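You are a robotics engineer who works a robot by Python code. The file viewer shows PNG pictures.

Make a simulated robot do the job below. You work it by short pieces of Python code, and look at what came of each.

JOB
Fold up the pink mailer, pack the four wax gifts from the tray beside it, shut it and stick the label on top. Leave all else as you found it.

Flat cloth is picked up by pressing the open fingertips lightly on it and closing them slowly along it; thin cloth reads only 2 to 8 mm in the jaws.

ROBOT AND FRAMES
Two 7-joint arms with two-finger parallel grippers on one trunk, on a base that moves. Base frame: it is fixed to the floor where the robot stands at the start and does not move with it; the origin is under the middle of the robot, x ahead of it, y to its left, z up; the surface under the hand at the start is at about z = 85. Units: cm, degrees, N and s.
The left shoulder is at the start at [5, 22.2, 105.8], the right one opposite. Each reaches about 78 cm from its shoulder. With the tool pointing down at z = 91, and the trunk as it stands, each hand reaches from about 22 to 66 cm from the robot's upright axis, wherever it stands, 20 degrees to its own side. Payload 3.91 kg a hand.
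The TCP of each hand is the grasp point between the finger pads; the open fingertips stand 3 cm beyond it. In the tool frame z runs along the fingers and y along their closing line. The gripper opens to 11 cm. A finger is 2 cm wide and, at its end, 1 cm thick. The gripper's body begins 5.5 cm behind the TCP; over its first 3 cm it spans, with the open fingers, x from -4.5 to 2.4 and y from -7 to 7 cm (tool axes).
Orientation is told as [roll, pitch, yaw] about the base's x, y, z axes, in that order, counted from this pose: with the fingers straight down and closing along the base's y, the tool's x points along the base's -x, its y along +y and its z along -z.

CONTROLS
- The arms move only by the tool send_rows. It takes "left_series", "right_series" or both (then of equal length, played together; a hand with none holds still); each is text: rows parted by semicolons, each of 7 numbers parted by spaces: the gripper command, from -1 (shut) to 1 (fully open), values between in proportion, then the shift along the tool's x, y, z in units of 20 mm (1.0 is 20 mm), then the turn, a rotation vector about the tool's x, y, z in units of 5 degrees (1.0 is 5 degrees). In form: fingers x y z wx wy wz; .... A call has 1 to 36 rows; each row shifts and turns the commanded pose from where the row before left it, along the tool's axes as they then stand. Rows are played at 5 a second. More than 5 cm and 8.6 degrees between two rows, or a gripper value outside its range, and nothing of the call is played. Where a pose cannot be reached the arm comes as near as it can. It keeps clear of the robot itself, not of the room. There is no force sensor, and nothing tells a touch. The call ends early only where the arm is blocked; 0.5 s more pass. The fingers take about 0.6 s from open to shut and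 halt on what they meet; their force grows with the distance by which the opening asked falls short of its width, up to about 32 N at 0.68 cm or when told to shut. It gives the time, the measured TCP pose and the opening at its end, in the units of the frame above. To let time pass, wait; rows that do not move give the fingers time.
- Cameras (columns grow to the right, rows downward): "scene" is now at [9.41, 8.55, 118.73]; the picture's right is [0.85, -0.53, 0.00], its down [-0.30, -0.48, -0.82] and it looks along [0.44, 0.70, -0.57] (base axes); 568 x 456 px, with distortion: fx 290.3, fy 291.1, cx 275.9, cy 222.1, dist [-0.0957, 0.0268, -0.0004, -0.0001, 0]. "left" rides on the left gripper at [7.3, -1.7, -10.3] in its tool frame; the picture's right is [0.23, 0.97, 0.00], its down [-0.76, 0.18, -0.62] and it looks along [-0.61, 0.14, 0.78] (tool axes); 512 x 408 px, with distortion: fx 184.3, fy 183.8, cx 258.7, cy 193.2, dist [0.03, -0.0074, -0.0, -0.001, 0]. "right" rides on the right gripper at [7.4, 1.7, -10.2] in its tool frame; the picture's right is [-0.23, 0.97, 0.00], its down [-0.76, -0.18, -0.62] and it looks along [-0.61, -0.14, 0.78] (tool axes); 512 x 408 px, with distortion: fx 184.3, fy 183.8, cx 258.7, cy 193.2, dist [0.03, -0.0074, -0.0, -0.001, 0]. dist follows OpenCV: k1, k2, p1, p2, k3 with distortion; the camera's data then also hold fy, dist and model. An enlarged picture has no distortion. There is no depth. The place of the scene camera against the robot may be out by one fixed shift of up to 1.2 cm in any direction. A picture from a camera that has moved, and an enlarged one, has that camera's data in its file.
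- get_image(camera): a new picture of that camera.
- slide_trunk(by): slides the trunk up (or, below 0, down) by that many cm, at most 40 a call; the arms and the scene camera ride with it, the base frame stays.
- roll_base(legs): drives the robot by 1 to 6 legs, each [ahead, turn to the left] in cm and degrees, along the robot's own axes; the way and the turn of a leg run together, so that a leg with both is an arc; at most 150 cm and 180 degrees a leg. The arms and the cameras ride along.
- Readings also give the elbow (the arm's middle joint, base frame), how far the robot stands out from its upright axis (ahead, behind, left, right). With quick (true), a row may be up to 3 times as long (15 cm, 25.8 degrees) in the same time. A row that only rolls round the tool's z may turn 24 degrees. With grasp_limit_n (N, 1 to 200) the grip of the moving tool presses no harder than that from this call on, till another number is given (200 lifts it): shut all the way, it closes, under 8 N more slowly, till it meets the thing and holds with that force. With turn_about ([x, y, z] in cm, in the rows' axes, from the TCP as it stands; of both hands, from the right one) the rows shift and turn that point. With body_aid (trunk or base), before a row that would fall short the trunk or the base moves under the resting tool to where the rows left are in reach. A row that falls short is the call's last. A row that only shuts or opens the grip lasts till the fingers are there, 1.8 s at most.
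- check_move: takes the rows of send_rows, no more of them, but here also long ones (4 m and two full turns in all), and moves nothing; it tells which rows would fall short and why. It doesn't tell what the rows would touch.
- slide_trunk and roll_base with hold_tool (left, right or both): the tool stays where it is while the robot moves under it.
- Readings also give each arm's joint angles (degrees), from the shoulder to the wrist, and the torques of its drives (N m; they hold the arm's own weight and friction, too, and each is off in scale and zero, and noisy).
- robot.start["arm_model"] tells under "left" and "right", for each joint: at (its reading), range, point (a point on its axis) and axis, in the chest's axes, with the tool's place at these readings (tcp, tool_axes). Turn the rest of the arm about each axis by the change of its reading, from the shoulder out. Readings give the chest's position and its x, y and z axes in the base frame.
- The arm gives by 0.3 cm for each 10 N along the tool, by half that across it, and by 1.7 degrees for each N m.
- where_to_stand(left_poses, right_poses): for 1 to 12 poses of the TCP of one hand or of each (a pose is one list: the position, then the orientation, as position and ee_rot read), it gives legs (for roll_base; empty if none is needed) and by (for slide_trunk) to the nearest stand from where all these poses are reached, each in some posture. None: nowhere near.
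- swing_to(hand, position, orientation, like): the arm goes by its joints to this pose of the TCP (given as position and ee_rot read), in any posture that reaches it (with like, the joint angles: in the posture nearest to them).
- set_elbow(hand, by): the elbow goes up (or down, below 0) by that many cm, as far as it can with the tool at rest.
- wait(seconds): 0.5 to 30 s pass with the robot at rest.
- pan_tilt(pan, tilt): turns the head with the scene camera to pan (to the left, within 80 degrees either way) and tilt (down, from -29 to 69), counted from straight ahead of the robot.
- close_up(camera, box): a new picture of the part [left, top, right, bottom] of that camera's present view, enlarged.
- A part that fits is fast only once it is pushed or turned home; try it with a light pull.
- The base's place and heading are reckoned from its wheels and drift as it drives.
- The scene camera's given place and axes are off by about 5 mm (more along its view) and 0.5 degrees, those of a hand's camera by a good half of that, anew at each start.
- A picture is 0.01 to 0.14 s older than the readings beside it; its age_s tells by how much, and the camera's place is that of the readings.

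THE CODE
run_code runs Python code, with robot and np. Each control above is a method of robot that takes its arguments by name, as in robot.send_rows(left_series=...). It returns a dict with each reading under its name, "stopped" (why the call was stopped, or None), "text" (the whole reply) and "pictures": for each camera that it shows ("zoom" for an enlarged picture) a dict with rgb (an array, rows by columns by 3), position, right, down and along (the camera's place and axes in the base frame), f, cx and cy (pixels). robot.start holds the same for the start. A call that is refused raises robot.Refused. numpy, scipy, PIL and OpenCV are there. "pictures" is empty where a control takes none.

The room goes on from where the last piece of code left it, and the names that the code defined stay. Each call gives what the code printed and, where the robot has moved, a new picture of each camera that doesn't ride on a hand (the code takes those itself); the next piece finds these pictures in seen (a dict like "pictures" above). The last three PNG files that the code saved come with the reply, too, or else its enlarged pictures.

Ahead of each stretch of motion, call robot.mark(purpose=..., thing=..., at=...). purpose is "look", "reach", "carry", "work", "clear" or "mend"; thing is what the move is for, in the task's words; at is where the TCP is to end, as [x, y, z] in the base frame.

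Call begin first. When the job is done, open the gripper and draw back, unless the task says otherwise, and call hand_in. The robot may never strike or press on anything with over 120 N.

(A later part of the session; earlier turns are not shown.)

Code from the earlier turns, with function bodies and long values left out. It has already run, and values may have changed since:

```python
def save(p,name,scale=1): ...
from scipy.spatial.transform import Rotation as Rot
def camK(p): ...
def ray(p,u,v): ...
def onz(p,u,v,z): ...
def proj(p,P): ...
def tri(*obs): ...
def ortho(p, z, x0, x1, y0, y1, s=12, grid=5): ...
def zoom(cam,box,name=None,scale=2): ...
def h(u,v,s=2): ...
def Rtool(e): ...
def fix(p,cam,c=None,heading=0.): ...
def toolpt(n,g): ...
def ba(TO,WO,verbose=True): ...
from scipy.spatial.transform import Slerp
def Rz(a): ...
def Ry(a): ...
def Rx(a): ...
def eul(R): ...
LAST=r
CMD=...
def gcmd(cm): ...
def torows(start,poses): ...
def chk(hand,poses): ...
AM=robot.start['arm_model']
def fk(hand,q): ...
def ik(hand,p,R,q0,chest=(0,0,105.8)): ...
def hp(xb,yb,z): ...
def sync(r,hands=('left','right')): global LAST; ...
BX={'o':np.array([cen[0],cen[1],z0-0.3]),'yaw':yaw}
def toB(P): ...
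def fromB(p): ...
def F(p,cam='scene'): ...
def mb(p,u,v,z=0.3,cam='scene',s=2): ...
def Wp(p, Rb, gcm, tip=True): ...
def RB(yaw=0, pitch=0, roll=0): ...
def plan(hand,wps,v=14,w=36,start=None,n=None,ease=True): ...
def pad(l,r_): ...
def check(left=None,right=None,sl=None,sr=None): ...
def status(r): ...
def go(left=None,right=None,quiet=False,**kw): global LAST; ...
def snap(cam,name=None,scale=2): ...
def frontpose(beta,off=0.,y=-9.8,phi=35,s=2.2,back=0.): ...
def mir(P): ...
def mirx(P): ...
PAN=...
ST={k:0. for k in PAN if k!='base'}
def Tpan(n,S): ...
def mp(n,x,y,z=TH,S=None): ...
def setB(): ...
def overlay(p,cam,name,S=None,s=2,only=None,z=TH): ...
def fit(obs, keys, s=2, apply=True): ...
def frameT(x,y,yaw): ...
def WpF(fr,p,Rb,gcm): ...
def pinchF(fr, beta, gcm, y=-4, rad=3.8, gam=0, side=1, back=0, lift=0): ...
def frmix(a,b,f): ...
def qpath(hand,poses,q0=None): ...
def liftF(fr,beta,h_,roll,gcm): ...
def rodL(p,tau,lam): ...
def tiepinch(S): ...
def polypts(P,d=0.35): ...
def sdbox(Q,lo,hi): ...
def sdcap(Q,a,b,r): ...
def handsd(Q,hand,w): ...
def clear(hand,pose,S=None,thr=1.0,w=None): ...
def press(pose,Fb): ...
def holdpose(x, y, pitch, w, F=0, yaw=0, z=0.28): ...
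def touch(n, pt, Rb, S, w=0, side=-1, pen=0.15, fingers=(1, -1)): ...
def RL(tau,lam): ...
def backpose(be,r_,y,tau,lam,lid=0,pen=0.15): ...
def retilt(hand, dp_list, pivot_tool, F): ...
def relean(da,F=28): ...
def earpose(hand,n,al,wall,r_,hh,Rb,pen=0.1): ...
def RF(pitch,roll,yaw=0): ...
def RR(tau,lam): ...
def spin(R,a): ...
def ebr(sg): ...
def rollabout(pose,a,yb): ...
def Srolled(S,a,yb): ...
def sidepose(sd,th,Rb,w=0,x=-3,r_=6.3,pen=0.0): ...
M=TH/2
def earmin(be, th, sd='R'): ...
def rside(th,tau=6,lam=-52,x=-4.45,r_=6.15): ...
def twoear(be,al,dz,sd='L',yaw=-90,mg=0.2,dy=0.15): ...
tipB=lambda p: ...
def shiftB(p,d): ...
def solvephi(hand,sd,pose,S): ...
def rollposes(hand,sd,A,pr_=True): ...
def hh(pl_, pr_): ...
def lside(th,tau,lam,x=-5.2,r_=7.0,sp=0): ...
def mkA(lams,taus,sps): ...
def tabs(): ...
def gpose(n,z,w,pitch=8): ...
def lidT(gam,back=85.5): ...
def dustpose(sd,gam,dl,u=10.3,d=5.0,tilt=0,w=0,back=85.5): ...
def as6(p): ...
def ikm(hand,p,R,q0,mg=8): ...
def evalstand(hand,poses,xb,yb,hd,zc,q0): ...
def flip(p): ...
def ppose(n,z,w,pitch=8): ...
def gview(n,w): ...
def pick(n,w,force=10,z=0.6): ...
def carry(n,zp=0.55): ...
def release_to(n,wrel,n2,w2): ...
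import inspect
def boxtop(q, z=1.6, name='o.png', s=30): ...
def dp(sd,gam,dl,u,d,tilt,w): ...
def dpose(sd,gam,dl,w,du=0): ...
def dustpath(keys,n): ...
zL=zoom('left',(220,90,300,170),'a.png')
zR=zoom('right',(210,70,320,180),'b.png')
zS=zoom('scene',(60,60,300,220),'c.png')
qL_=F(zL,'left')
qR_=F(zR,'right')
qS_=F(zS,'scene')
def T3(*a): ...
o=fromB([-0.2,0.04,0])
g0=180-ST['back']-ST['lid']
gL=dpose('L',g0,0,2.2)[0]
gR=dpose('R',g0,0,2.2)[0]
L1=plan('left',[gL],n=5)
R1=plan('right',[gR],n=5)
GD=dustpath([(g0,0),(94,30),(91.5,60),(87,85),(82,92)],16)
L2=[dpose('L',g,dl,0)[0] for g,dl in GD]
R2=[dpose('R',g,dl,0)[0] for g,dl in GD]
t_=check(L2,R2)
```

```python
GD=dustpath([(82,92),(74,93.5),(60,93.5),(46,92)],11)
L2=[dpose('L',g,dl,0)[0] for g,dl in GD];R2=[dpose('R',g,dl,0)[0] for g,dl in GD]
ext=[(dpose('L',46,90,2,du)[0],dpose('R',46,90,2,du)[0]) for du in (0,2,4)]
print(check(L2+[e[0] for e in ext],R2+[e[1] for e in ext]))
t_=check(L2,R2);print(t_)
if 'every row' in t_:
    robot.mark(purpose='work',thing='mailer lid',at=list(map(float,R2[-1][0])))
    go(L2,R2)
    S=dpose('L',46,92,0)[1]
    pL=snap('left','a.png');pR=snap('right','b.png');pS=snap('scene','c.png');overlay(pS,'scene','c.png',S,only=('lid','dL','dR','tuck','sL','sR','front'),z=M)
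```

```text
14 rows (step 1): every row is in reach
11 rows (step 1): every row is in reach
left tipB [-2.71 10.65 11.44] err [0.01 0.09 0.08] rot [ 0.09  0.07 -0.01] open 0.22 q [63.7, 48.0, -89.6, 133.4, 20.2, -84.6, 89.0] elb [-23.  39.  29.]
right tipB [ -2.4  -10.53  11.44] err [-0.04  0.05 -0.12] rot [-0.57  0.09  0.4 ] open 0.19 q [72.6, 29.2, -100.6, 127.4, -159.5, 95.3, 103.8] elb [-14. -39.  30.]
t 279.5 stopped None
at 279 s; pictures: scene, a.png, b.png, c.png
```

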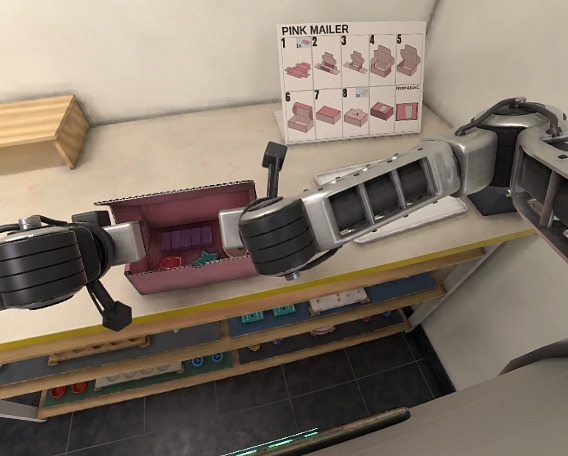

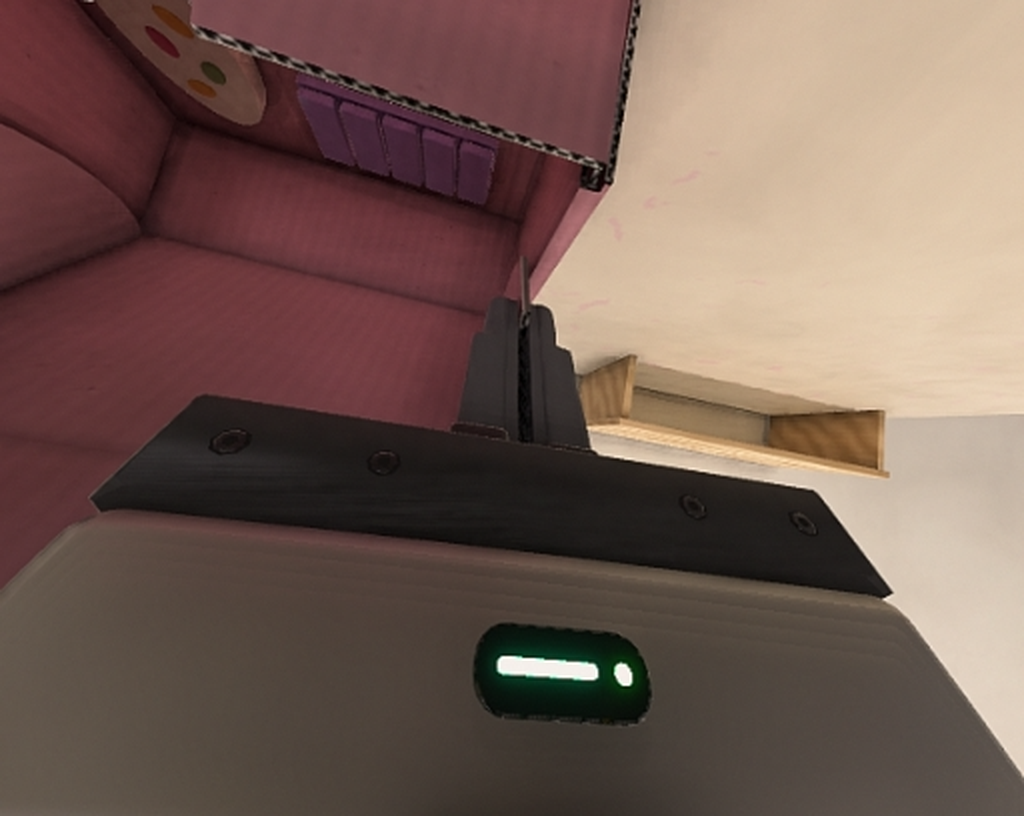

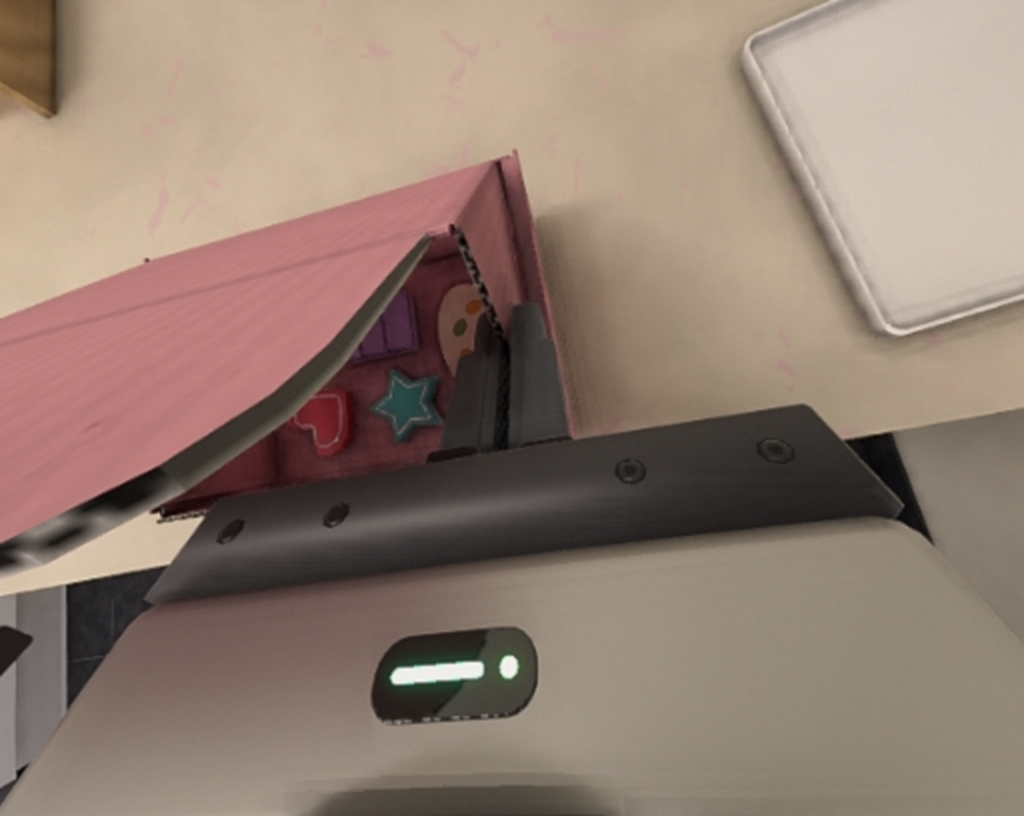

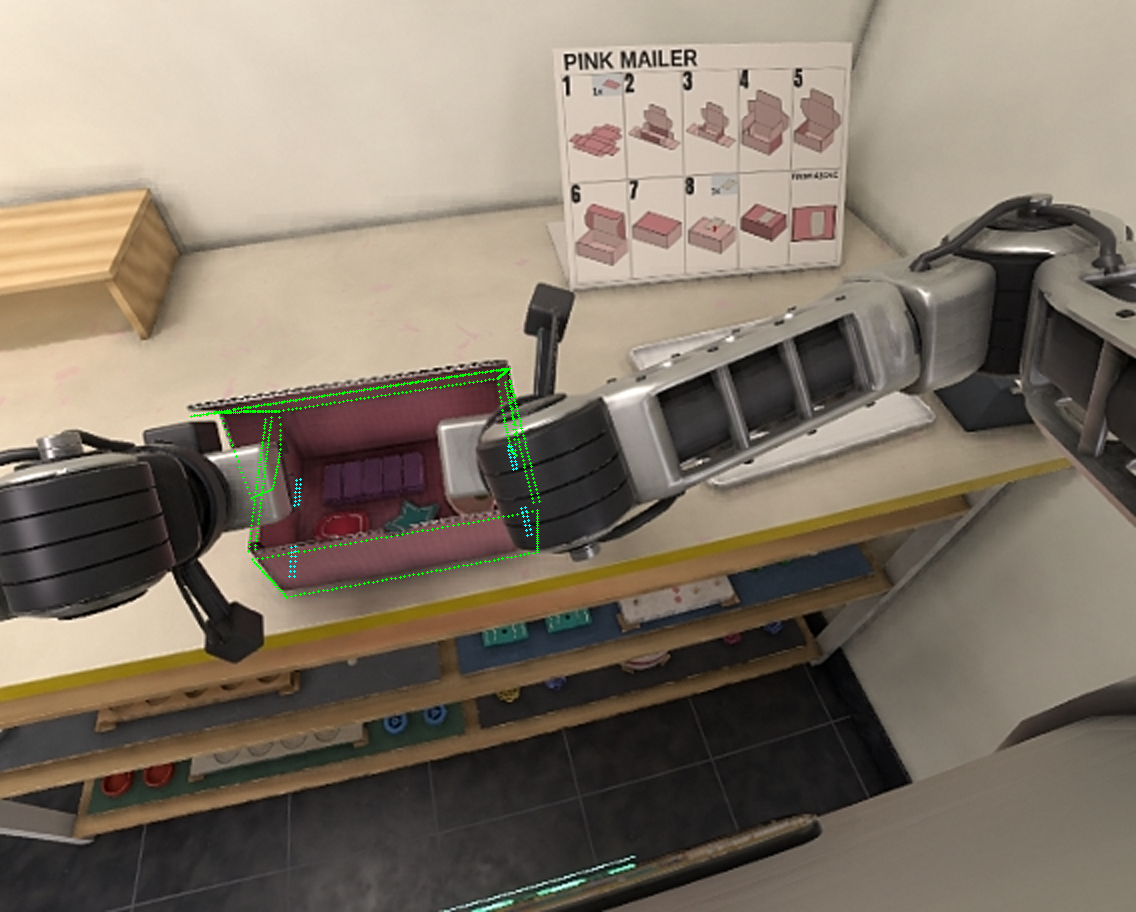

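```python
robot.mark(purpose='clear',thing='dust flaps of the mailer lid',at=list(map(float,dpose('R',46,89,1.8,4)[0][0])))
go([dpose('L',46,90.5,1.0)[0],dpose('L',46,89,1.8)[0]],[dpose('R',46,90.5,1.0)[0],dpose('R',46,89,1.8)[0]])
S=dpose('L',46,88,0)[1]
pL=snap('left','a.png');pR=snap('right','b.png')
```

```text
left tipB [-2.71 10.93 11.38] err [0.01 0.07 0.02] rot [0.03 0.19 0.2 ] open 1.81 q [64.3, 48.5, -90.1, 133.5, 20.5, -84.4, 86.5] elb [-23.  39.  29.]
right tipB [ -2.38 -10.77  11.38] err [-0.01  0.07 -0.18] rot [-0.47  0.08  0.32] open 1.81 q [73.4, 29.9, -101.5, 127.7, -159.4, 94.6, 101.4] elb [-14. -39.  30.]
t 280.4 stopped None
at 280 s; pictures: scene, a.png, b.png
```

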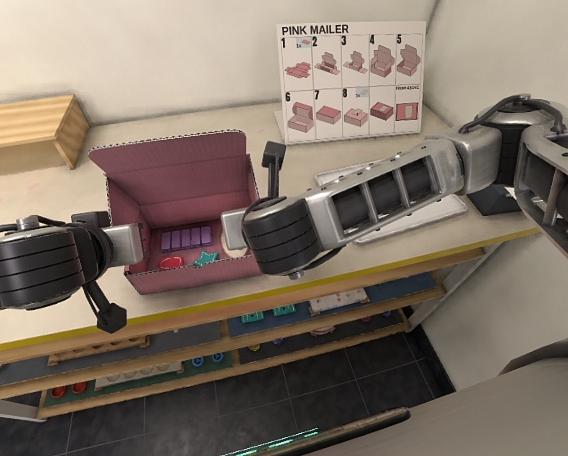

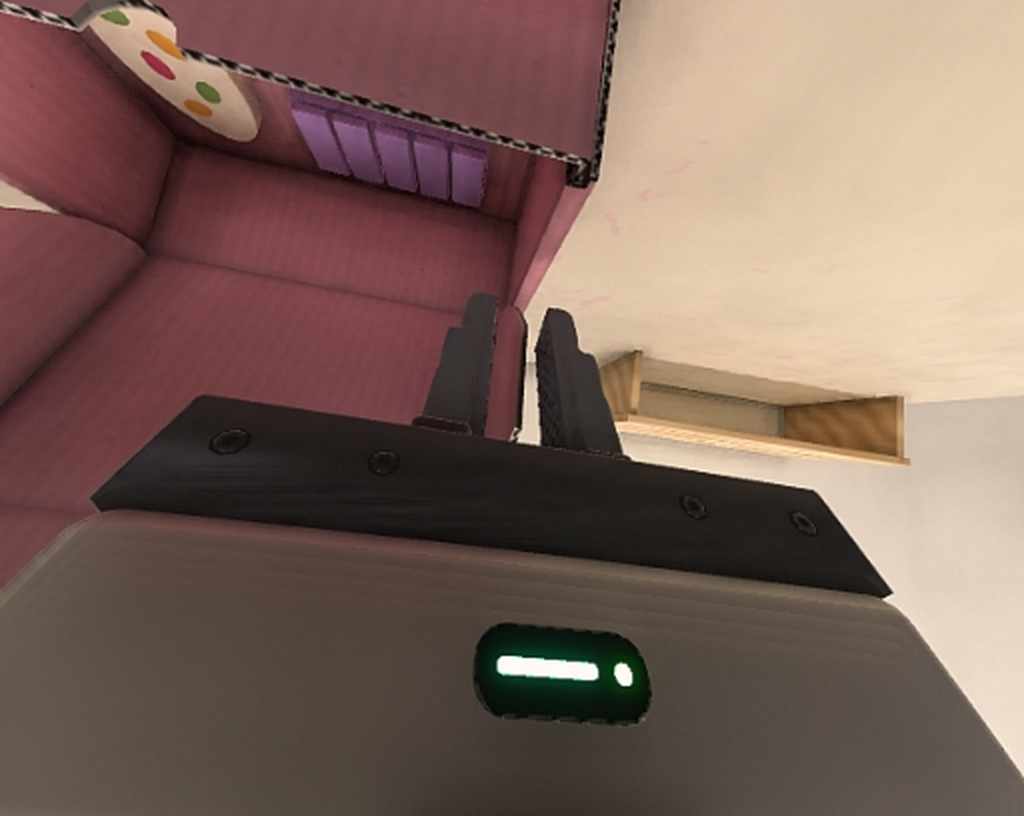

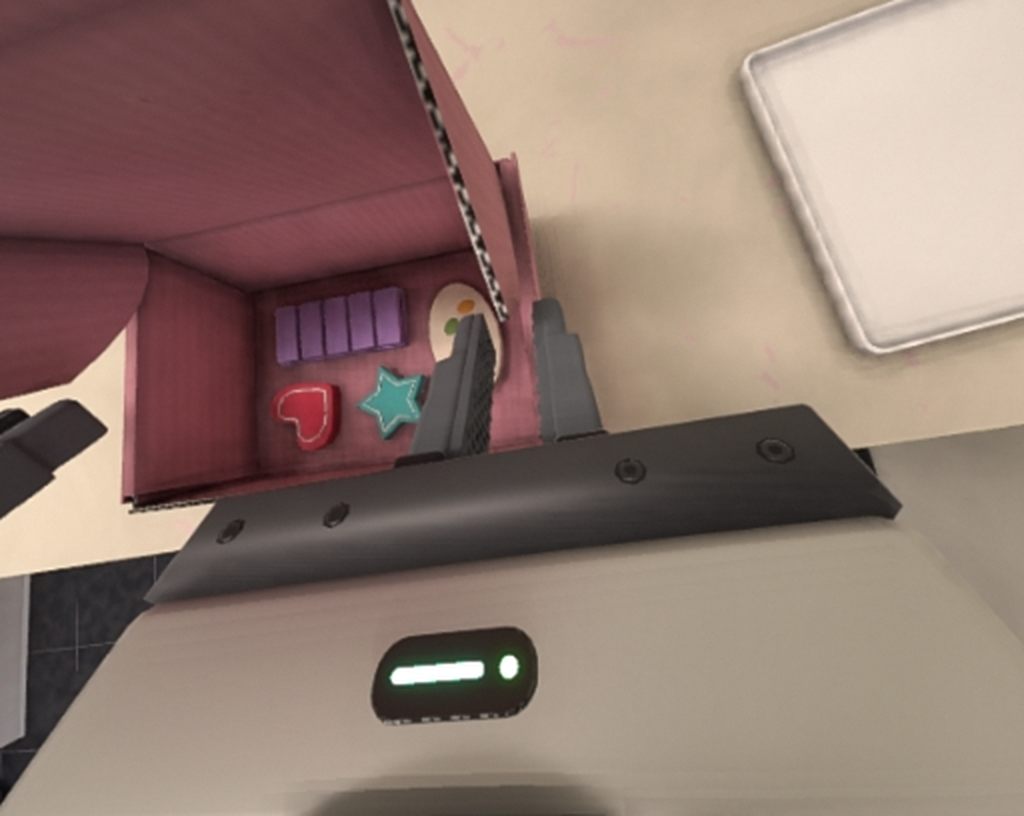

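```python
zS=zoom('scene',(70,110,290,300),'c.png');zL=zoom('left',(0,0,330,263),'a.png');zR=zoom('right',(0,0,330,263),'b.png')
```

```text
at 280 s; pictures: c.png, a.png, b.png
```

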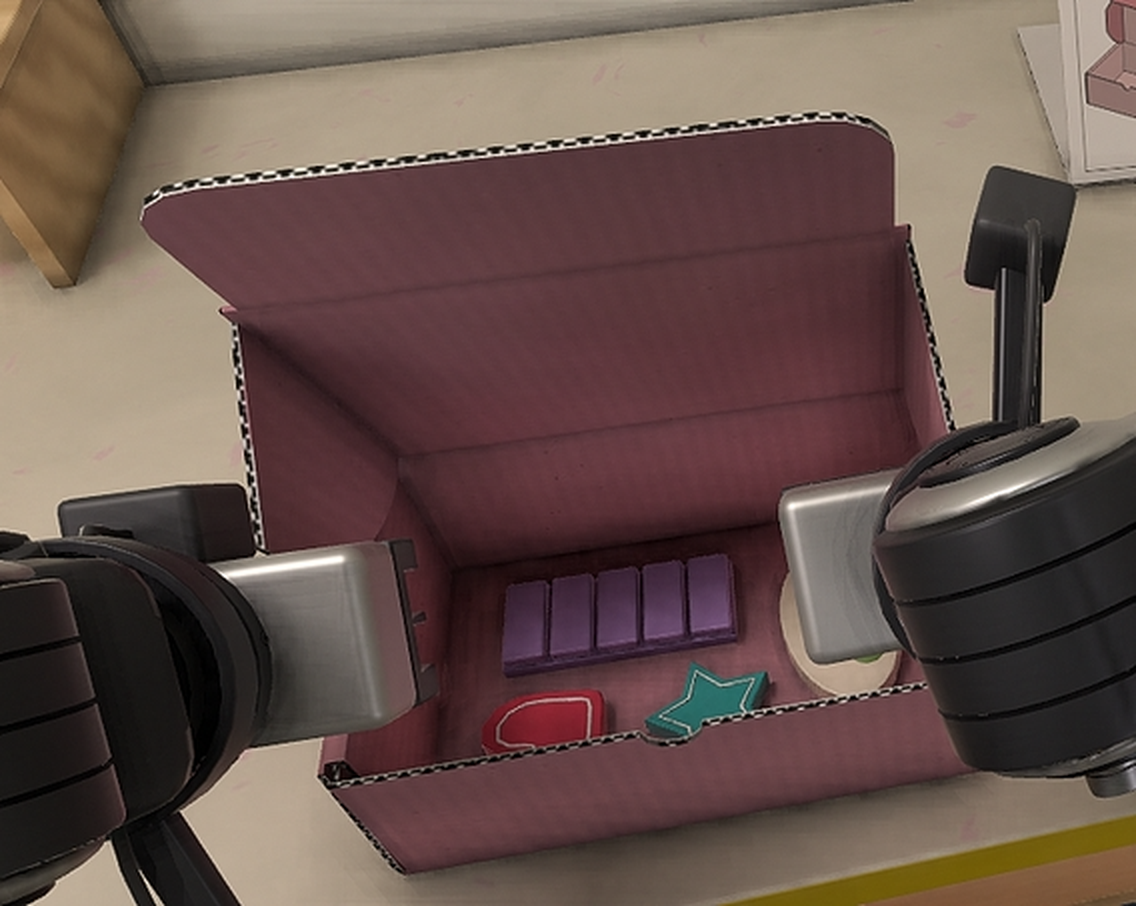

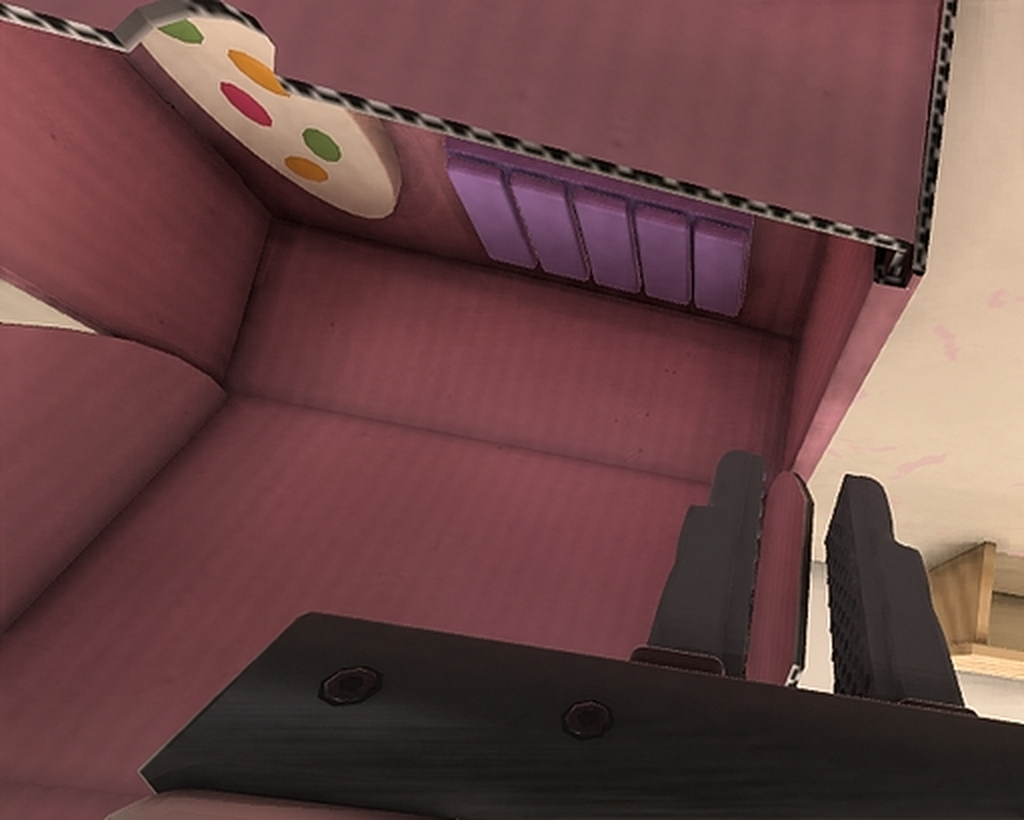

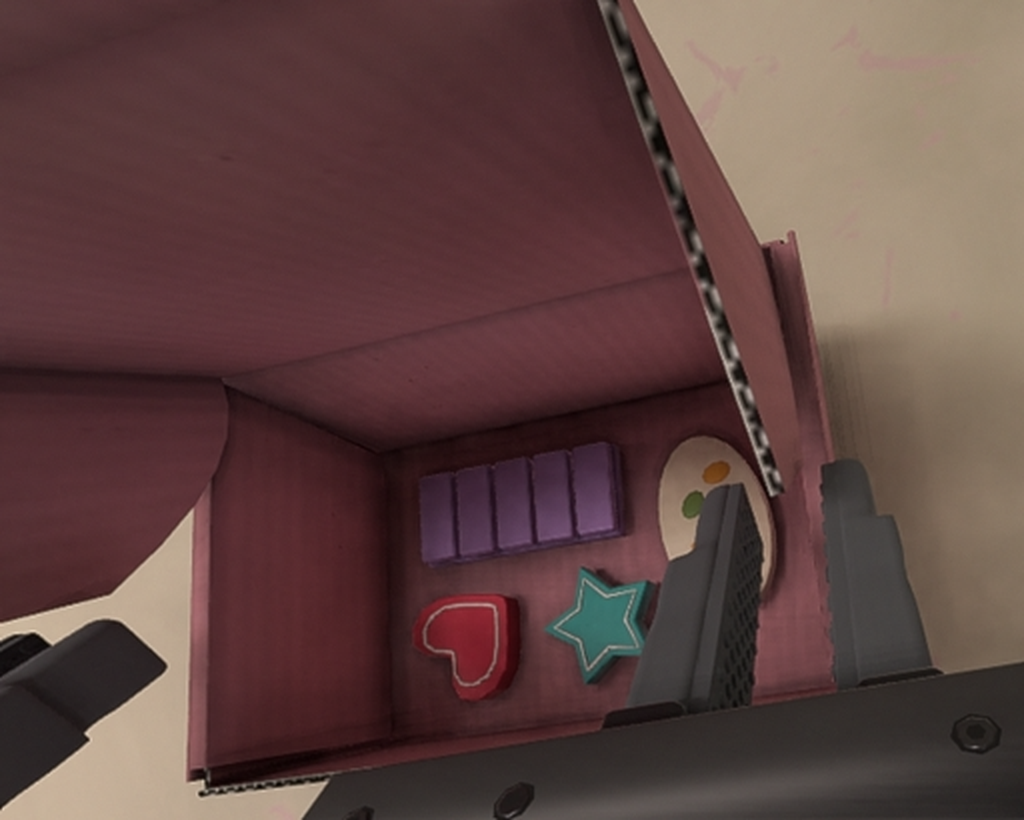

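```python
ST.update(lid=28,dL=86,dR=86)
obs=[(zS,'scene',(222,311),'lid',(30.25,10.75)),(zS,'scene',(909,228),'lid',(30.25,-10.75)),
(zS,'scene',(400,165),'tuck',(37.37,-8),(37.37,8)),(zS,'scene',(700,130),'tuck',(37.37,-8),(37.37,8)),
(zR,'right',(774,492),'dR',(27.2,-17.55)),(zR,'right',(110,595),'dL',(22,17.55)),(zL,'left',(795,672),'dL',(27.2,17.55)),
(zR,'right',(400,337),'lid',(15.31,-8),(15.31,8)),(zR,'right',(650,277),'lid',(15.31,-8),(15.31,8)),(zS,'scene',(500,443),'lid',(15.31,-8),(15.31,8)),(zS,'scene',(800,402),'lid',(15.31,-8),(15.31,8)),(zL,'left',(400,428),'lid',(15.31,-8),(15.31,8)),
(zR,'right',(383,453),'base',(7.55,11.05)),(zL,'left',(272,219),'base',(7.55,-11.05)),(zL,'left',(795,340),'base',(7.55,11.05)),(zS,'scene',(455,568),'base',(7.55,11.05))]
print(PAN['front'],PAN['base'],PAN['back'])
xf=min(p[0] for p in PAN['front'][3])
obs+=[(zS,'scene',(450,763),'front',(xf,-8),(xf,8)),(zS,'scene',(850,696),'front',(xf,-8),(xf,8)),(zL,'left',(400,113),'front',(xf,-8),(xf,8)),(zL,'left',(800,217),'front',(xf,-8),(xf,8)),(zR,'right',(260,787),'front',(xf,-8),(xf,8))]
so=fit(obs,['x','y','yaw','back','front','lid','tuck','dL','dR']);print(so.fun.round(2));print(toB([ST['x'],ST['y'],85.05]),'gamma',180-ST['back']-ST['lid'])
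overlay(zR,'right','b.png',ST,only=('lid','dL','dR','tuck','sL','sR','front','back'),z=M);overlay(zL,'left','a.png',ST,only=('lid','dL','dR','tuck','sL','sR','front','back'),z=M)
```

```text
('base', (-7.65, 0), (0, 1), [(-7.65, -11.58), (-15.42, -11.58), (-15.42, 11.58), (-7.65, 11.58)]) (None, None, None, [(-7.65, -11.85), (-7.65, 11.85), (7.65, 11.85), (7.65, -11.85)]) ('base', (7.65, 0), (0, -1), [(7.65, -11.58), (15.31, -11.58), (15.31, 11.58), (7.65, 11.58)])
fit {'x': 37.35, 'y': 56.32, 'yaw': 20.65, 'back': 88.57, 'front': 85.58, 'lid': 27.46, 'tuck': -0.77, 'dL': 82.97, 'dR': 88.29} max res 0.36
[-0.13  0.02 -0.11 -0.1   0.04 -0.11  0.03 -0.03  0.03 -0.07 -0.01 -0.03 -0.12 -0.19  0.02 -0.03  0.06 -0.08 -0.12 -0.04 -0.03 -0.15 -0.36 -0.04 -0.12  0.09  0.02  0.17  0.19 -0.    0.28 -0.    0.15
  0.09 -0.17 -0.15  0.21  0.22 -0.03  0.    0.   -0.    0.   -0.   -0.   -0.   -0.    0.  ]
[ 0.45 -0.14  0.  ] gamma 63.96996335363713
at 280 s; pictures: b.png, a.png
```

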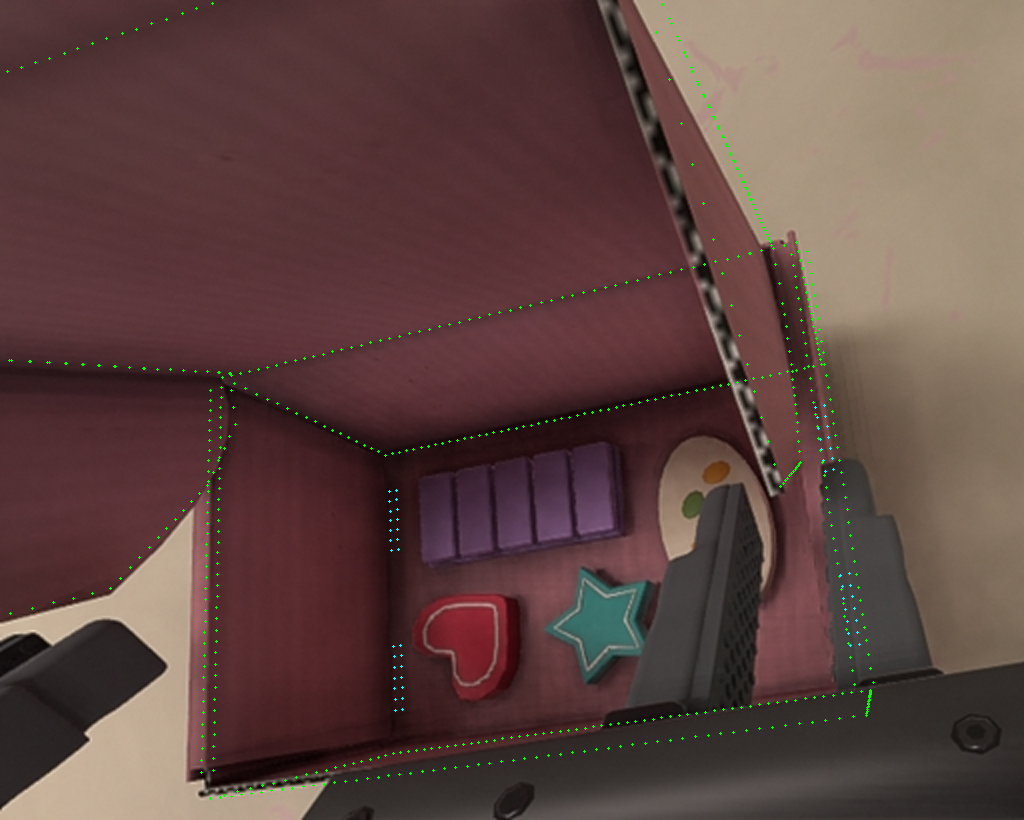

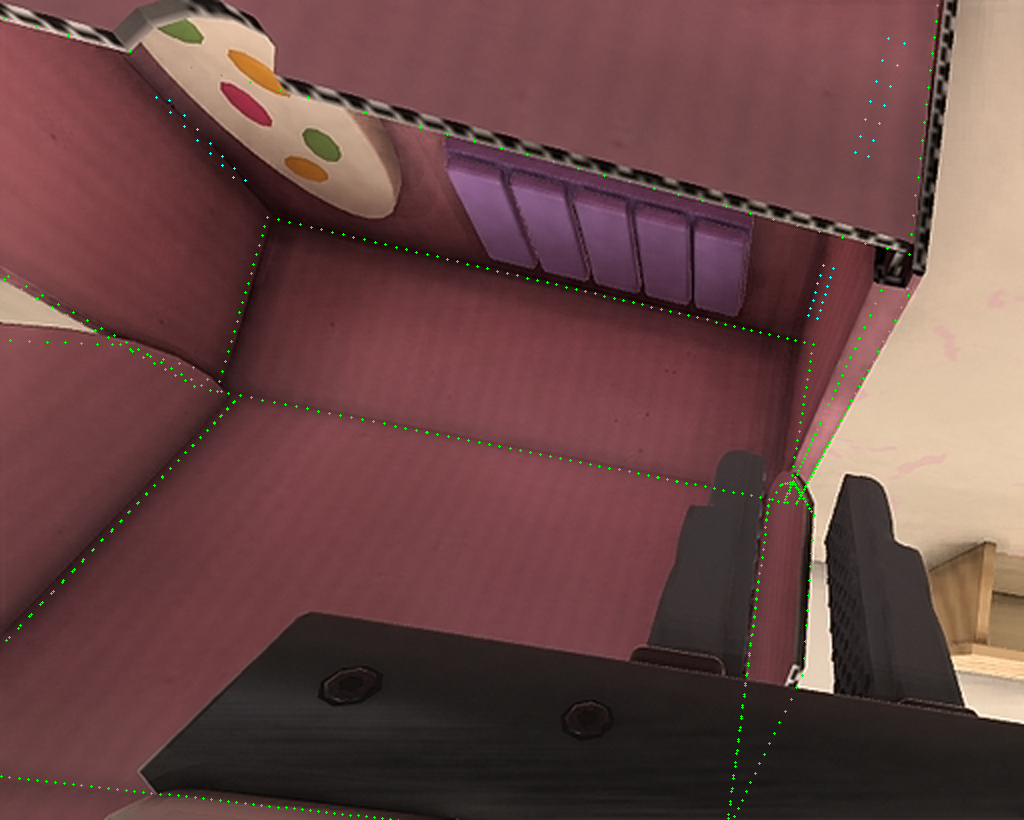

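```python
setB();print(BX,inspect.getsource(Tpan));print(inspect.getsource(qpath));print(AM['right']['range'],AM['left']['range'])
np.set_printoptions(precision=1)
def Sgp(gam,psi):
    S=lidT(gam,ST['back']);S.update(tuck=psi,dL=87,dR=87);return S
def tuckpose(gam,psi,r=4.7,yt=8.8,phi=0,opt=1,w=0,sg=-1,n=0):
    S=Sgp(gam,psi);T=Tpan('tuck',S);tip=(T@np.array([30.25+r,sg*yt,M+n,1]))[:3];Tt=T[:3,0];Y=-sg*T[:3,1]
    c,s=np.cos(np.radians(phi)),np.sin(np.radians(phi));z=Y*c+Tt*s;x=(Tt*c-Y*s)*(-1 if opt==1 else 1)
    return (tip-3*z,np.c_[x,np.cross(z,x),z],gcmd(w))
gp=[(64,0),(58,25),(50,50),(42,75),(33,100),(22,100)]
qR=np.array(LAST['right_joint angles']);qL=np.array(LAST['left_joint angles'])
for hand,sg,q0 in(('right',-1,qR),('left',1,qL)):
  for opt,phi in((1,0),(1,15),(2,15),(2,25)):
    P=[tuckpose(g,p,phi=phi,opt=opt,sg=sg) for g,p in gp]
    pre=plan(hand,[P[0]],w=60)
    print(hand,opt,phi,len(pre));print(qpath(hand,pre+P,q0)[-6:])
```

```text
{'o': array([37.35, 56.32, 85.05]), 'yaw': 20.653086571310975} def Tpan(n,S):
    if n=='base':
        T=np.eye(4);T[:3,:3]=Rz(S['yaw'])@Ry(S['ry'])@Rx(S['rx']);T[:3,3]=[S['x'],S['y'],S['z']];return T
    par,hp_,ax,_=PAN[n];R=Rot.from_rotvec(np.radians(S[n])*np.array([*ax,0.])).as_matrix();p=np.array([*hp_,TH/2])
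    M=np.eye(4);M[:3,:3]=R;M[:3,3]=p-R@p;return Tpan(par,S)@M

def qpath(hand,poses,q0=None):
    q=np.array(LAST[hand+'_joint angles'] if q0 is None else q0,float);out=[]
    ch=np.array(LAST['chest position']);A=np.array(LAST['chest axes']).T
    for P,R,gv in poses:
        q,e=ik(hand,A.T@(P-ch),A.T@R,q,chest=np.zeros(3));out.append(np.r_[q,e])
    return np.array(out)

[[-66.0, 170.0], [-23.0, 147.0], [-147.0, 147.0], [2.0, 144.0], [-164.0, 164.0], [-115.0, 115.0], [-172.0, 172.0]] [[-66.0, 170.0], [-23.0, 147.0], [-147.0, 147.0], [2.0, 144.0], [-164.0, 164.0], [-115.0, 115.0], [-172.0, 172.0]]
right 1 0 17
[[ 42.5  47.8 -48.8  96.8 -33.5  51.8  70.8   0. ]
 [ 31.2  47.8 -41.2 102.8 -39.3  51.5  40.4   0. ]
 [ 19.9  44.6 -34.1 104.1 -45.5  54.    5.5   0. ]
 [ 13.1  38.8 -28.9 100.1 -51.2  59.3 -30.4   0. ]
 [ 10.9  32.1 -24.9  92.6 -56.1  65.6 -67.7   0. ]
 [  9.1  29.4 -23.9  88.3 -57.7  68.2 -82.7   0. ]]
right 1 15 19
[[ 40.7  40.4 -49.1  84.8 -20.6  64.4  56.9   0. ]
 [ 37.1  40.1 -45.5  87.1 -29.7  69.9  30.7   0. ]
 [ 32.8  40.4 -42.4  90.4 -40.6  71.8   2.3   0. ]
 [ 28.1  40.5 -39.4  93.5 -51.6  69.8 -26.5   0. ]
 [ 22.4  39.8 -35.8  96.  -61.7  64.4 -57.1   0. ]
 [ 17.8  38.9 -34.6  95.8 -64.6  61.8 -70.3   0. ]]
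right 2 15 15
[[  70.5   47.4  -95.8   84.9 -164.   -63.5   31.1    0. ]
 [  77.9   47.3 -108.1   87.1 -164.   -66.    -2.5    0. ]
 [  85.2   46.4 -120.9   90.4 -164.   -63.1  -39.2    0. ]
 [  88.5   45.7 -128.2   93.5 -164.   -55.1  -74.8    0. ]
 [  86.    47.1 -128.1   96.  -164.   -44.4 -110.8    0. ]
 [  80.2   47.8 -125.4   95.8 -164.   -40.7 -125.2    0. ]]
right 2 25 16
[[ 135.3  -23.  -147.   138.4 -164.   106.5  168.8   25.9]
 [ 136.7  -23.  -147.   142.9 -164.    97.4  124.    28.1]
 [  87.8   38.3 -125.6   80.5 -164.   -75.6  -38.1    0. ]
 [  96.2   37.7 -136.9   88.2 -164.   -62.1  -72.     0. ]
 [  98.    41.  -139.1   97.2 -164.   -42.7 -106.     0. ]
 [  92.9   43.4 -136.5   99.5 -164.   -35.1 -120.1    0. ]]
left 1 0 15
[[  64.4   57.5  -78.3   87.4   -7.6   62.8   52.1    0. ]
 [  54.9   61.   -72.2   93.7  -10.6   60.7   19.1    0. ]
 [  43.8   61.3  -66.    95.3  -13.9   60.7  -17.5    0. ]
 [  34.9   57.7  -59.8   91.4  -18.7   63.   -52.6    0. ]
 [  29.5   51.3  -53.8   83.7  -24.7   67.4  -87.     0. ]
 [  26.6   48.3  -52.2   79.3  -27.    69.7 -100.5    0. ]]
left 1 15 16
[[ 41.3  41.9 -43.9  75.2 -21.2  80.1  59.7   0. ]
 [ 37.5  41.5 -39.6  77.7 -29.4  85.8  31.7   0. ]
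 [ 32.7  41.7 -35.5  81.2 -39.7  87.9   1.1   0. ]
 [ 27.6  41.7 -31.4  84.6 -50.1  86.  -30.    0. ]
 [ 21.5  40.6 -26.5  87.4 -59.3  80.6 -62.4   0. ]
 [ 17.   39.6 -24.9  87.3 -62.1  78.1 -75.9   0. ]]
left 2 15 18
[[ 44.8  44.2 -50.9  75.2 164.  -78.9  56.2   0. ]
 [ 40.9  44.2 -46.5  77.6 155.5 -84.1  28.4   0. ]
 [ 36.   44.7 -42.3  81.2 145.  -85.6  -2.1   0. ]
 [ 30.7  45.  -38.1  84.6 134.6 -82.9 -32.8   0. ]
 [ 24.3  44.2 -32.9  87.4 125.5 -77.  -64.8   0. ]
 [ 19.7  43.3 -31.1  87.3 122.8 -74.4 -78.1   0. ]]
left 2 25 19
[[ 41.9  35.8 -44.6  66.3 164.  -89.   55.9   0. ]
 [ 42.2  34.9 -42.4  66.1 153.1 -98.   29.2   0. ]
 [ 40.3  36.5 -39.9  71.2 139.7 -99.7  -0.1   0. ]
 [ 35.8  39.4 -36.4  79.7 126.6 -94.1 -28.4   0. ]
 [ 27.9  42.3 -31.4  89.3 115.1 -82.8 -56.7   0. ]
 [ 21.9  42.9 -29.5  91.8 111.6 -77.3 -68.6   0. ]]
at 280 s; pictures: none, as the robot has not moved
```

```python
g1=180-ST['back']-ST['lid'];p1=ST['tuck'];print(g1,p1)
TP=dict(r=4.7,yt=8.8,phi=5)
def tp(g,p,w=0,**k): return tuckpose(g,p,**{**TP,**k},w=w)
cR=CMD['right'];cL=CMD['left']
def back(p,d,w): return (p[0]-d*p[1][:,2],p[1],gcmd(w))
goal=tp(g1,p1,2.6);hov=tp(g1,p1,2.6,yt=13)
def via(pA,pB,t,tip,w):
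    R=Slerp([0,1],Rot.from_matrix([pA[1],pB[1]]))(t).as_matrix();return (fromB(tip)-3*R[:,2],R,gcmd(w))
a=shiftB(back(cR,1.2,1.8),[-0.6,-0.3,-0.2])
R1=plan('right',[a+(7,),via(a,hov,0.15,[-4.6,-14.5,13.5],2.2),via(a,hov,0.6,[-3,-15.5,20.5],2.6),hov,goal+(7,)],w=40)
aL=shiftB(back(cL,1.2,1.8),[-0.6,0.3,-0.2]);wL=Wp([-1,19,17],RB(0,5,0),5)
L1=plan('left',[aL+(7,),via(aL,wL,0.3,[-4.4,15.5,13.2],2.5),wL],w=25,n=14)
print(check(L1,R1));print(qpath('right',R1)[::2])
print([(i,c) for i,c in((i,clear('right',p,ST,thr=0.8)) for i,p in enumerate(R1)) if c])
print([(i,c) for i,c in((i,clear('left',p,ST,thr=0.8)) for i,p in enumerate(L1)) if c])
GP=dustpath([(g1,p1),(58,25),(50,50),(42,75),(33,99)],20)
R2=[tp(g,p) for g,p in GP]
print(check(None,R1[1::2]+[R1[-1]]+R2+[tp(22,99)]))
print([(i,{k:v for k,v in clear('right',tp(g,p),Sgp(g,p),thr=0.6,w=0.27).items() if not k.startswith('tuck:f')}) for i,(g,p) in enumerate(list(GP[-4:])+[(26,99),(24,99),(22,99)])])
```

```text
63.96996335363713 -0.7738777232322658
23 rows (step 1): every row is in reach
[[  73.3   29.9 -101.3  129.5 -159.4   96.2  102.4    0. ]
 [  73.6   39.8  -96.1  134.8 -151.7   88.1  102.6    0. ]
 [  74.7   52.1  -89.   134.6 -135.3   72.4   98.6    0. ]
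 [  75.3   59.   -83.5  129.7 -115.3   60.7   91.     0. ]
 [  74.1   62.9  -78.8  122.6  -93.4   54.3   80.4    0. ]
 [  70.7   64.3  -74.1  114.9  -72.7   53.    70.1    0. ]
 [  65.7   63.8  -69.8  107.6  -55.1   54.4   62.8    0. ]
 [  60.6   61.7  -66.1  100.8  -40.6   56.8   58.8    0. ]
 [  55.4   58.5  -63.    95.4  -28.2   58.6   57.4    0. ]
 [  49.8   54.8  -60.2   91.8  -17.3   59.    57.     0. ]
 [  49.2   51.9  -60.4   91.8  -16.2   56.5   57.5    0. ]
 [  49.9   49.4  -61.4   93.   -17.5   52.9   58.2    0. ]]
[]
[]
33 rows (step 1): every row is in reach
[(0, {'dR:f+': 0.39}), (1, {'dR:f+': 0.06}), (2, {'dR:f+': -0.05}), (3, {'dR:f+': -0.05}), (4, {'dR:f+': -0.05, 'sR:f+': 0.52, 'iR:f+': 0.51}), (5, {'front:f-': 0.59, 'eFR:f+': 0.34, 'dR:f+': -0.05, 'oR:f+': 0.15, 'oR:f-': 0.59, 'sR:f+': 0.07, 'sR:f-': 0.5, 'iR:f+': 0.06, 'iR:f-': 0.56}), (6, {'front:f-': 0.05, 'eFR:f+': -0.09, 'eFR:f-': 0.3, 'dR:f+': -0.05, 'oR:f+': -0.29, 'oR:f-': 0.08, 'sR:f+': -0.34, 'sR:f-': -0.01, 'iR:f+': -0.35, 'iR:f-': 0.19})]
at 280 s; pictures: scene
```

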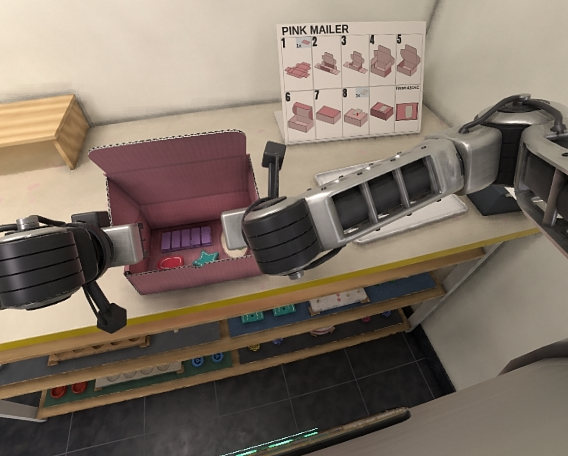

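```python
TP['r']=5.0
goal=tp(g1,p1,2.6);hov=tp(g1,p1,2.6,yt=13)
R1=plan('right',[a+(7,),via(a,hov,0.15,[-4.6,-14.5,13.5],2.2),via(a,hov,0.6,[-3,-15.5,20.5],2.6),hov,goal+(7,)],w=40)
t_=check(L1,R1);print(t_)
if 'every row' in t_:
    robot.mark(purpose='reach',thing='tuck flap of the mailer lid',at=list(map(float,goal[0])))
    go(L1,R1)
    pR=snap('right','b.png');zR=zoom('right',(130,0,400,215),'b.png');overlay(zR,'right','b.png',ST,only=('lid','dR','tuck','sR','back'),z=M);zL=zoom('left',(200,40,512,290),'a.png');overlay(zL,'left','a.png',ST,only=('lid','dL','tuck','sL','front','back'),z=M)
```

```text
23 rows (step 1): every row is in reach
left tipB [-1.  19.2 16.9] err [-0.   0.2 -0.1] rot [-0.3  0.1  0.2] open 5.05 q [81.7, 50.9, -78.3, 104.5, 82.6, -93.2, 50.8] elb [-23.  40.  36.]
right tipB [-0.7 -8.7 25.6] err [ 0.1  0.1 -0.1] rot [-0.3 -0.  -0. ] open 2.53 q [55.1, 51.1, -68.7, 93.7, -11.8, 51.4, 54.4] elb [-23. -48.  27.]
t 285.4 stopped None
at 285 s; pictures: scene, b.png, a.png
```

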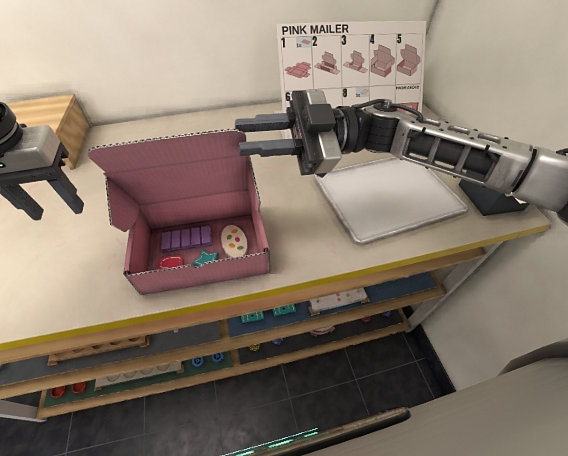

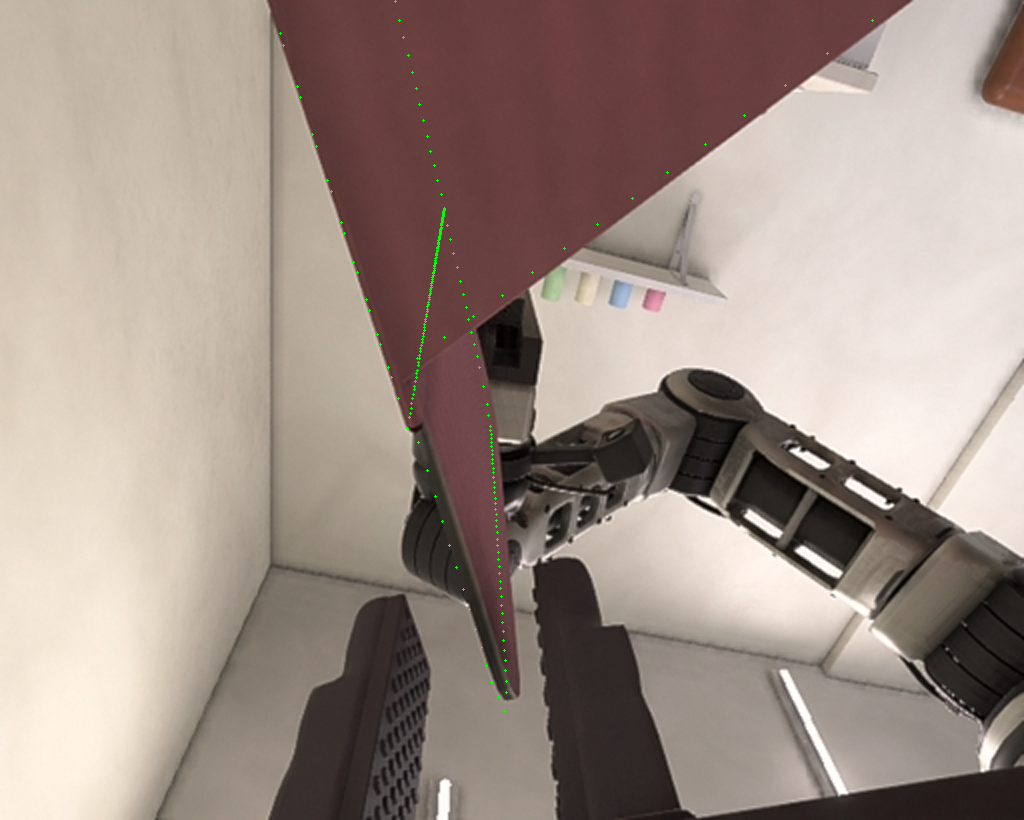

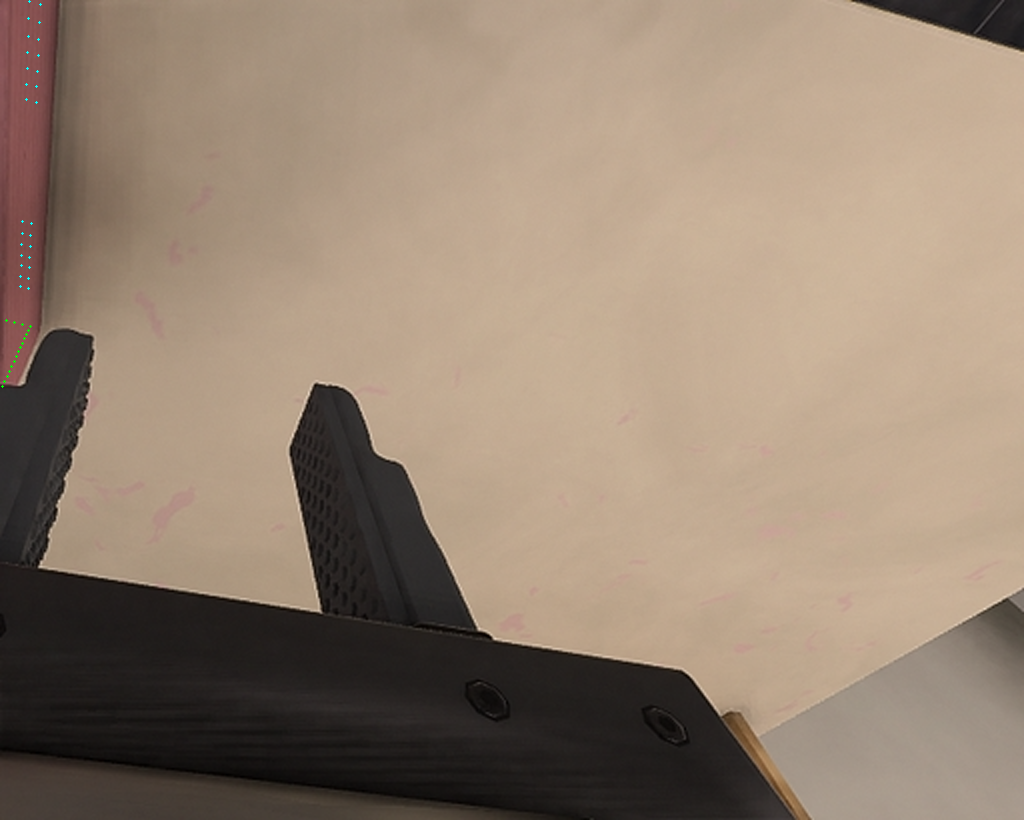

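```python
go(None,[tp(g1,p1,0)])
zR=zoom('right',(130,0,400,215),'b.png');zS=zoom('scene',(200,100,300,180),'c.png')
```

```text
left tipB [-1.  19.2 16.9] err [-0.   0.2 -0.1] rot [-0.3  0.1  0.2] open 5.05 q [81.7, 50.9, -78.3, 104.5, 82.6, -93.2, 50.8] elb [-23.  40.  36.]
right tipB [-0.7 -8.7 25.7] err [ 0.2  0.1 -0.1] rot [-0.2 -0.  -0.2] open 0.18 q [55.0, 51.1, -68.6, 93.7, -11.8, 51.3, 54.2] elb [-23. -48.  27.]
t 286.1 stopped None
at 286 s; pictures: scene, b.png, c.png
```

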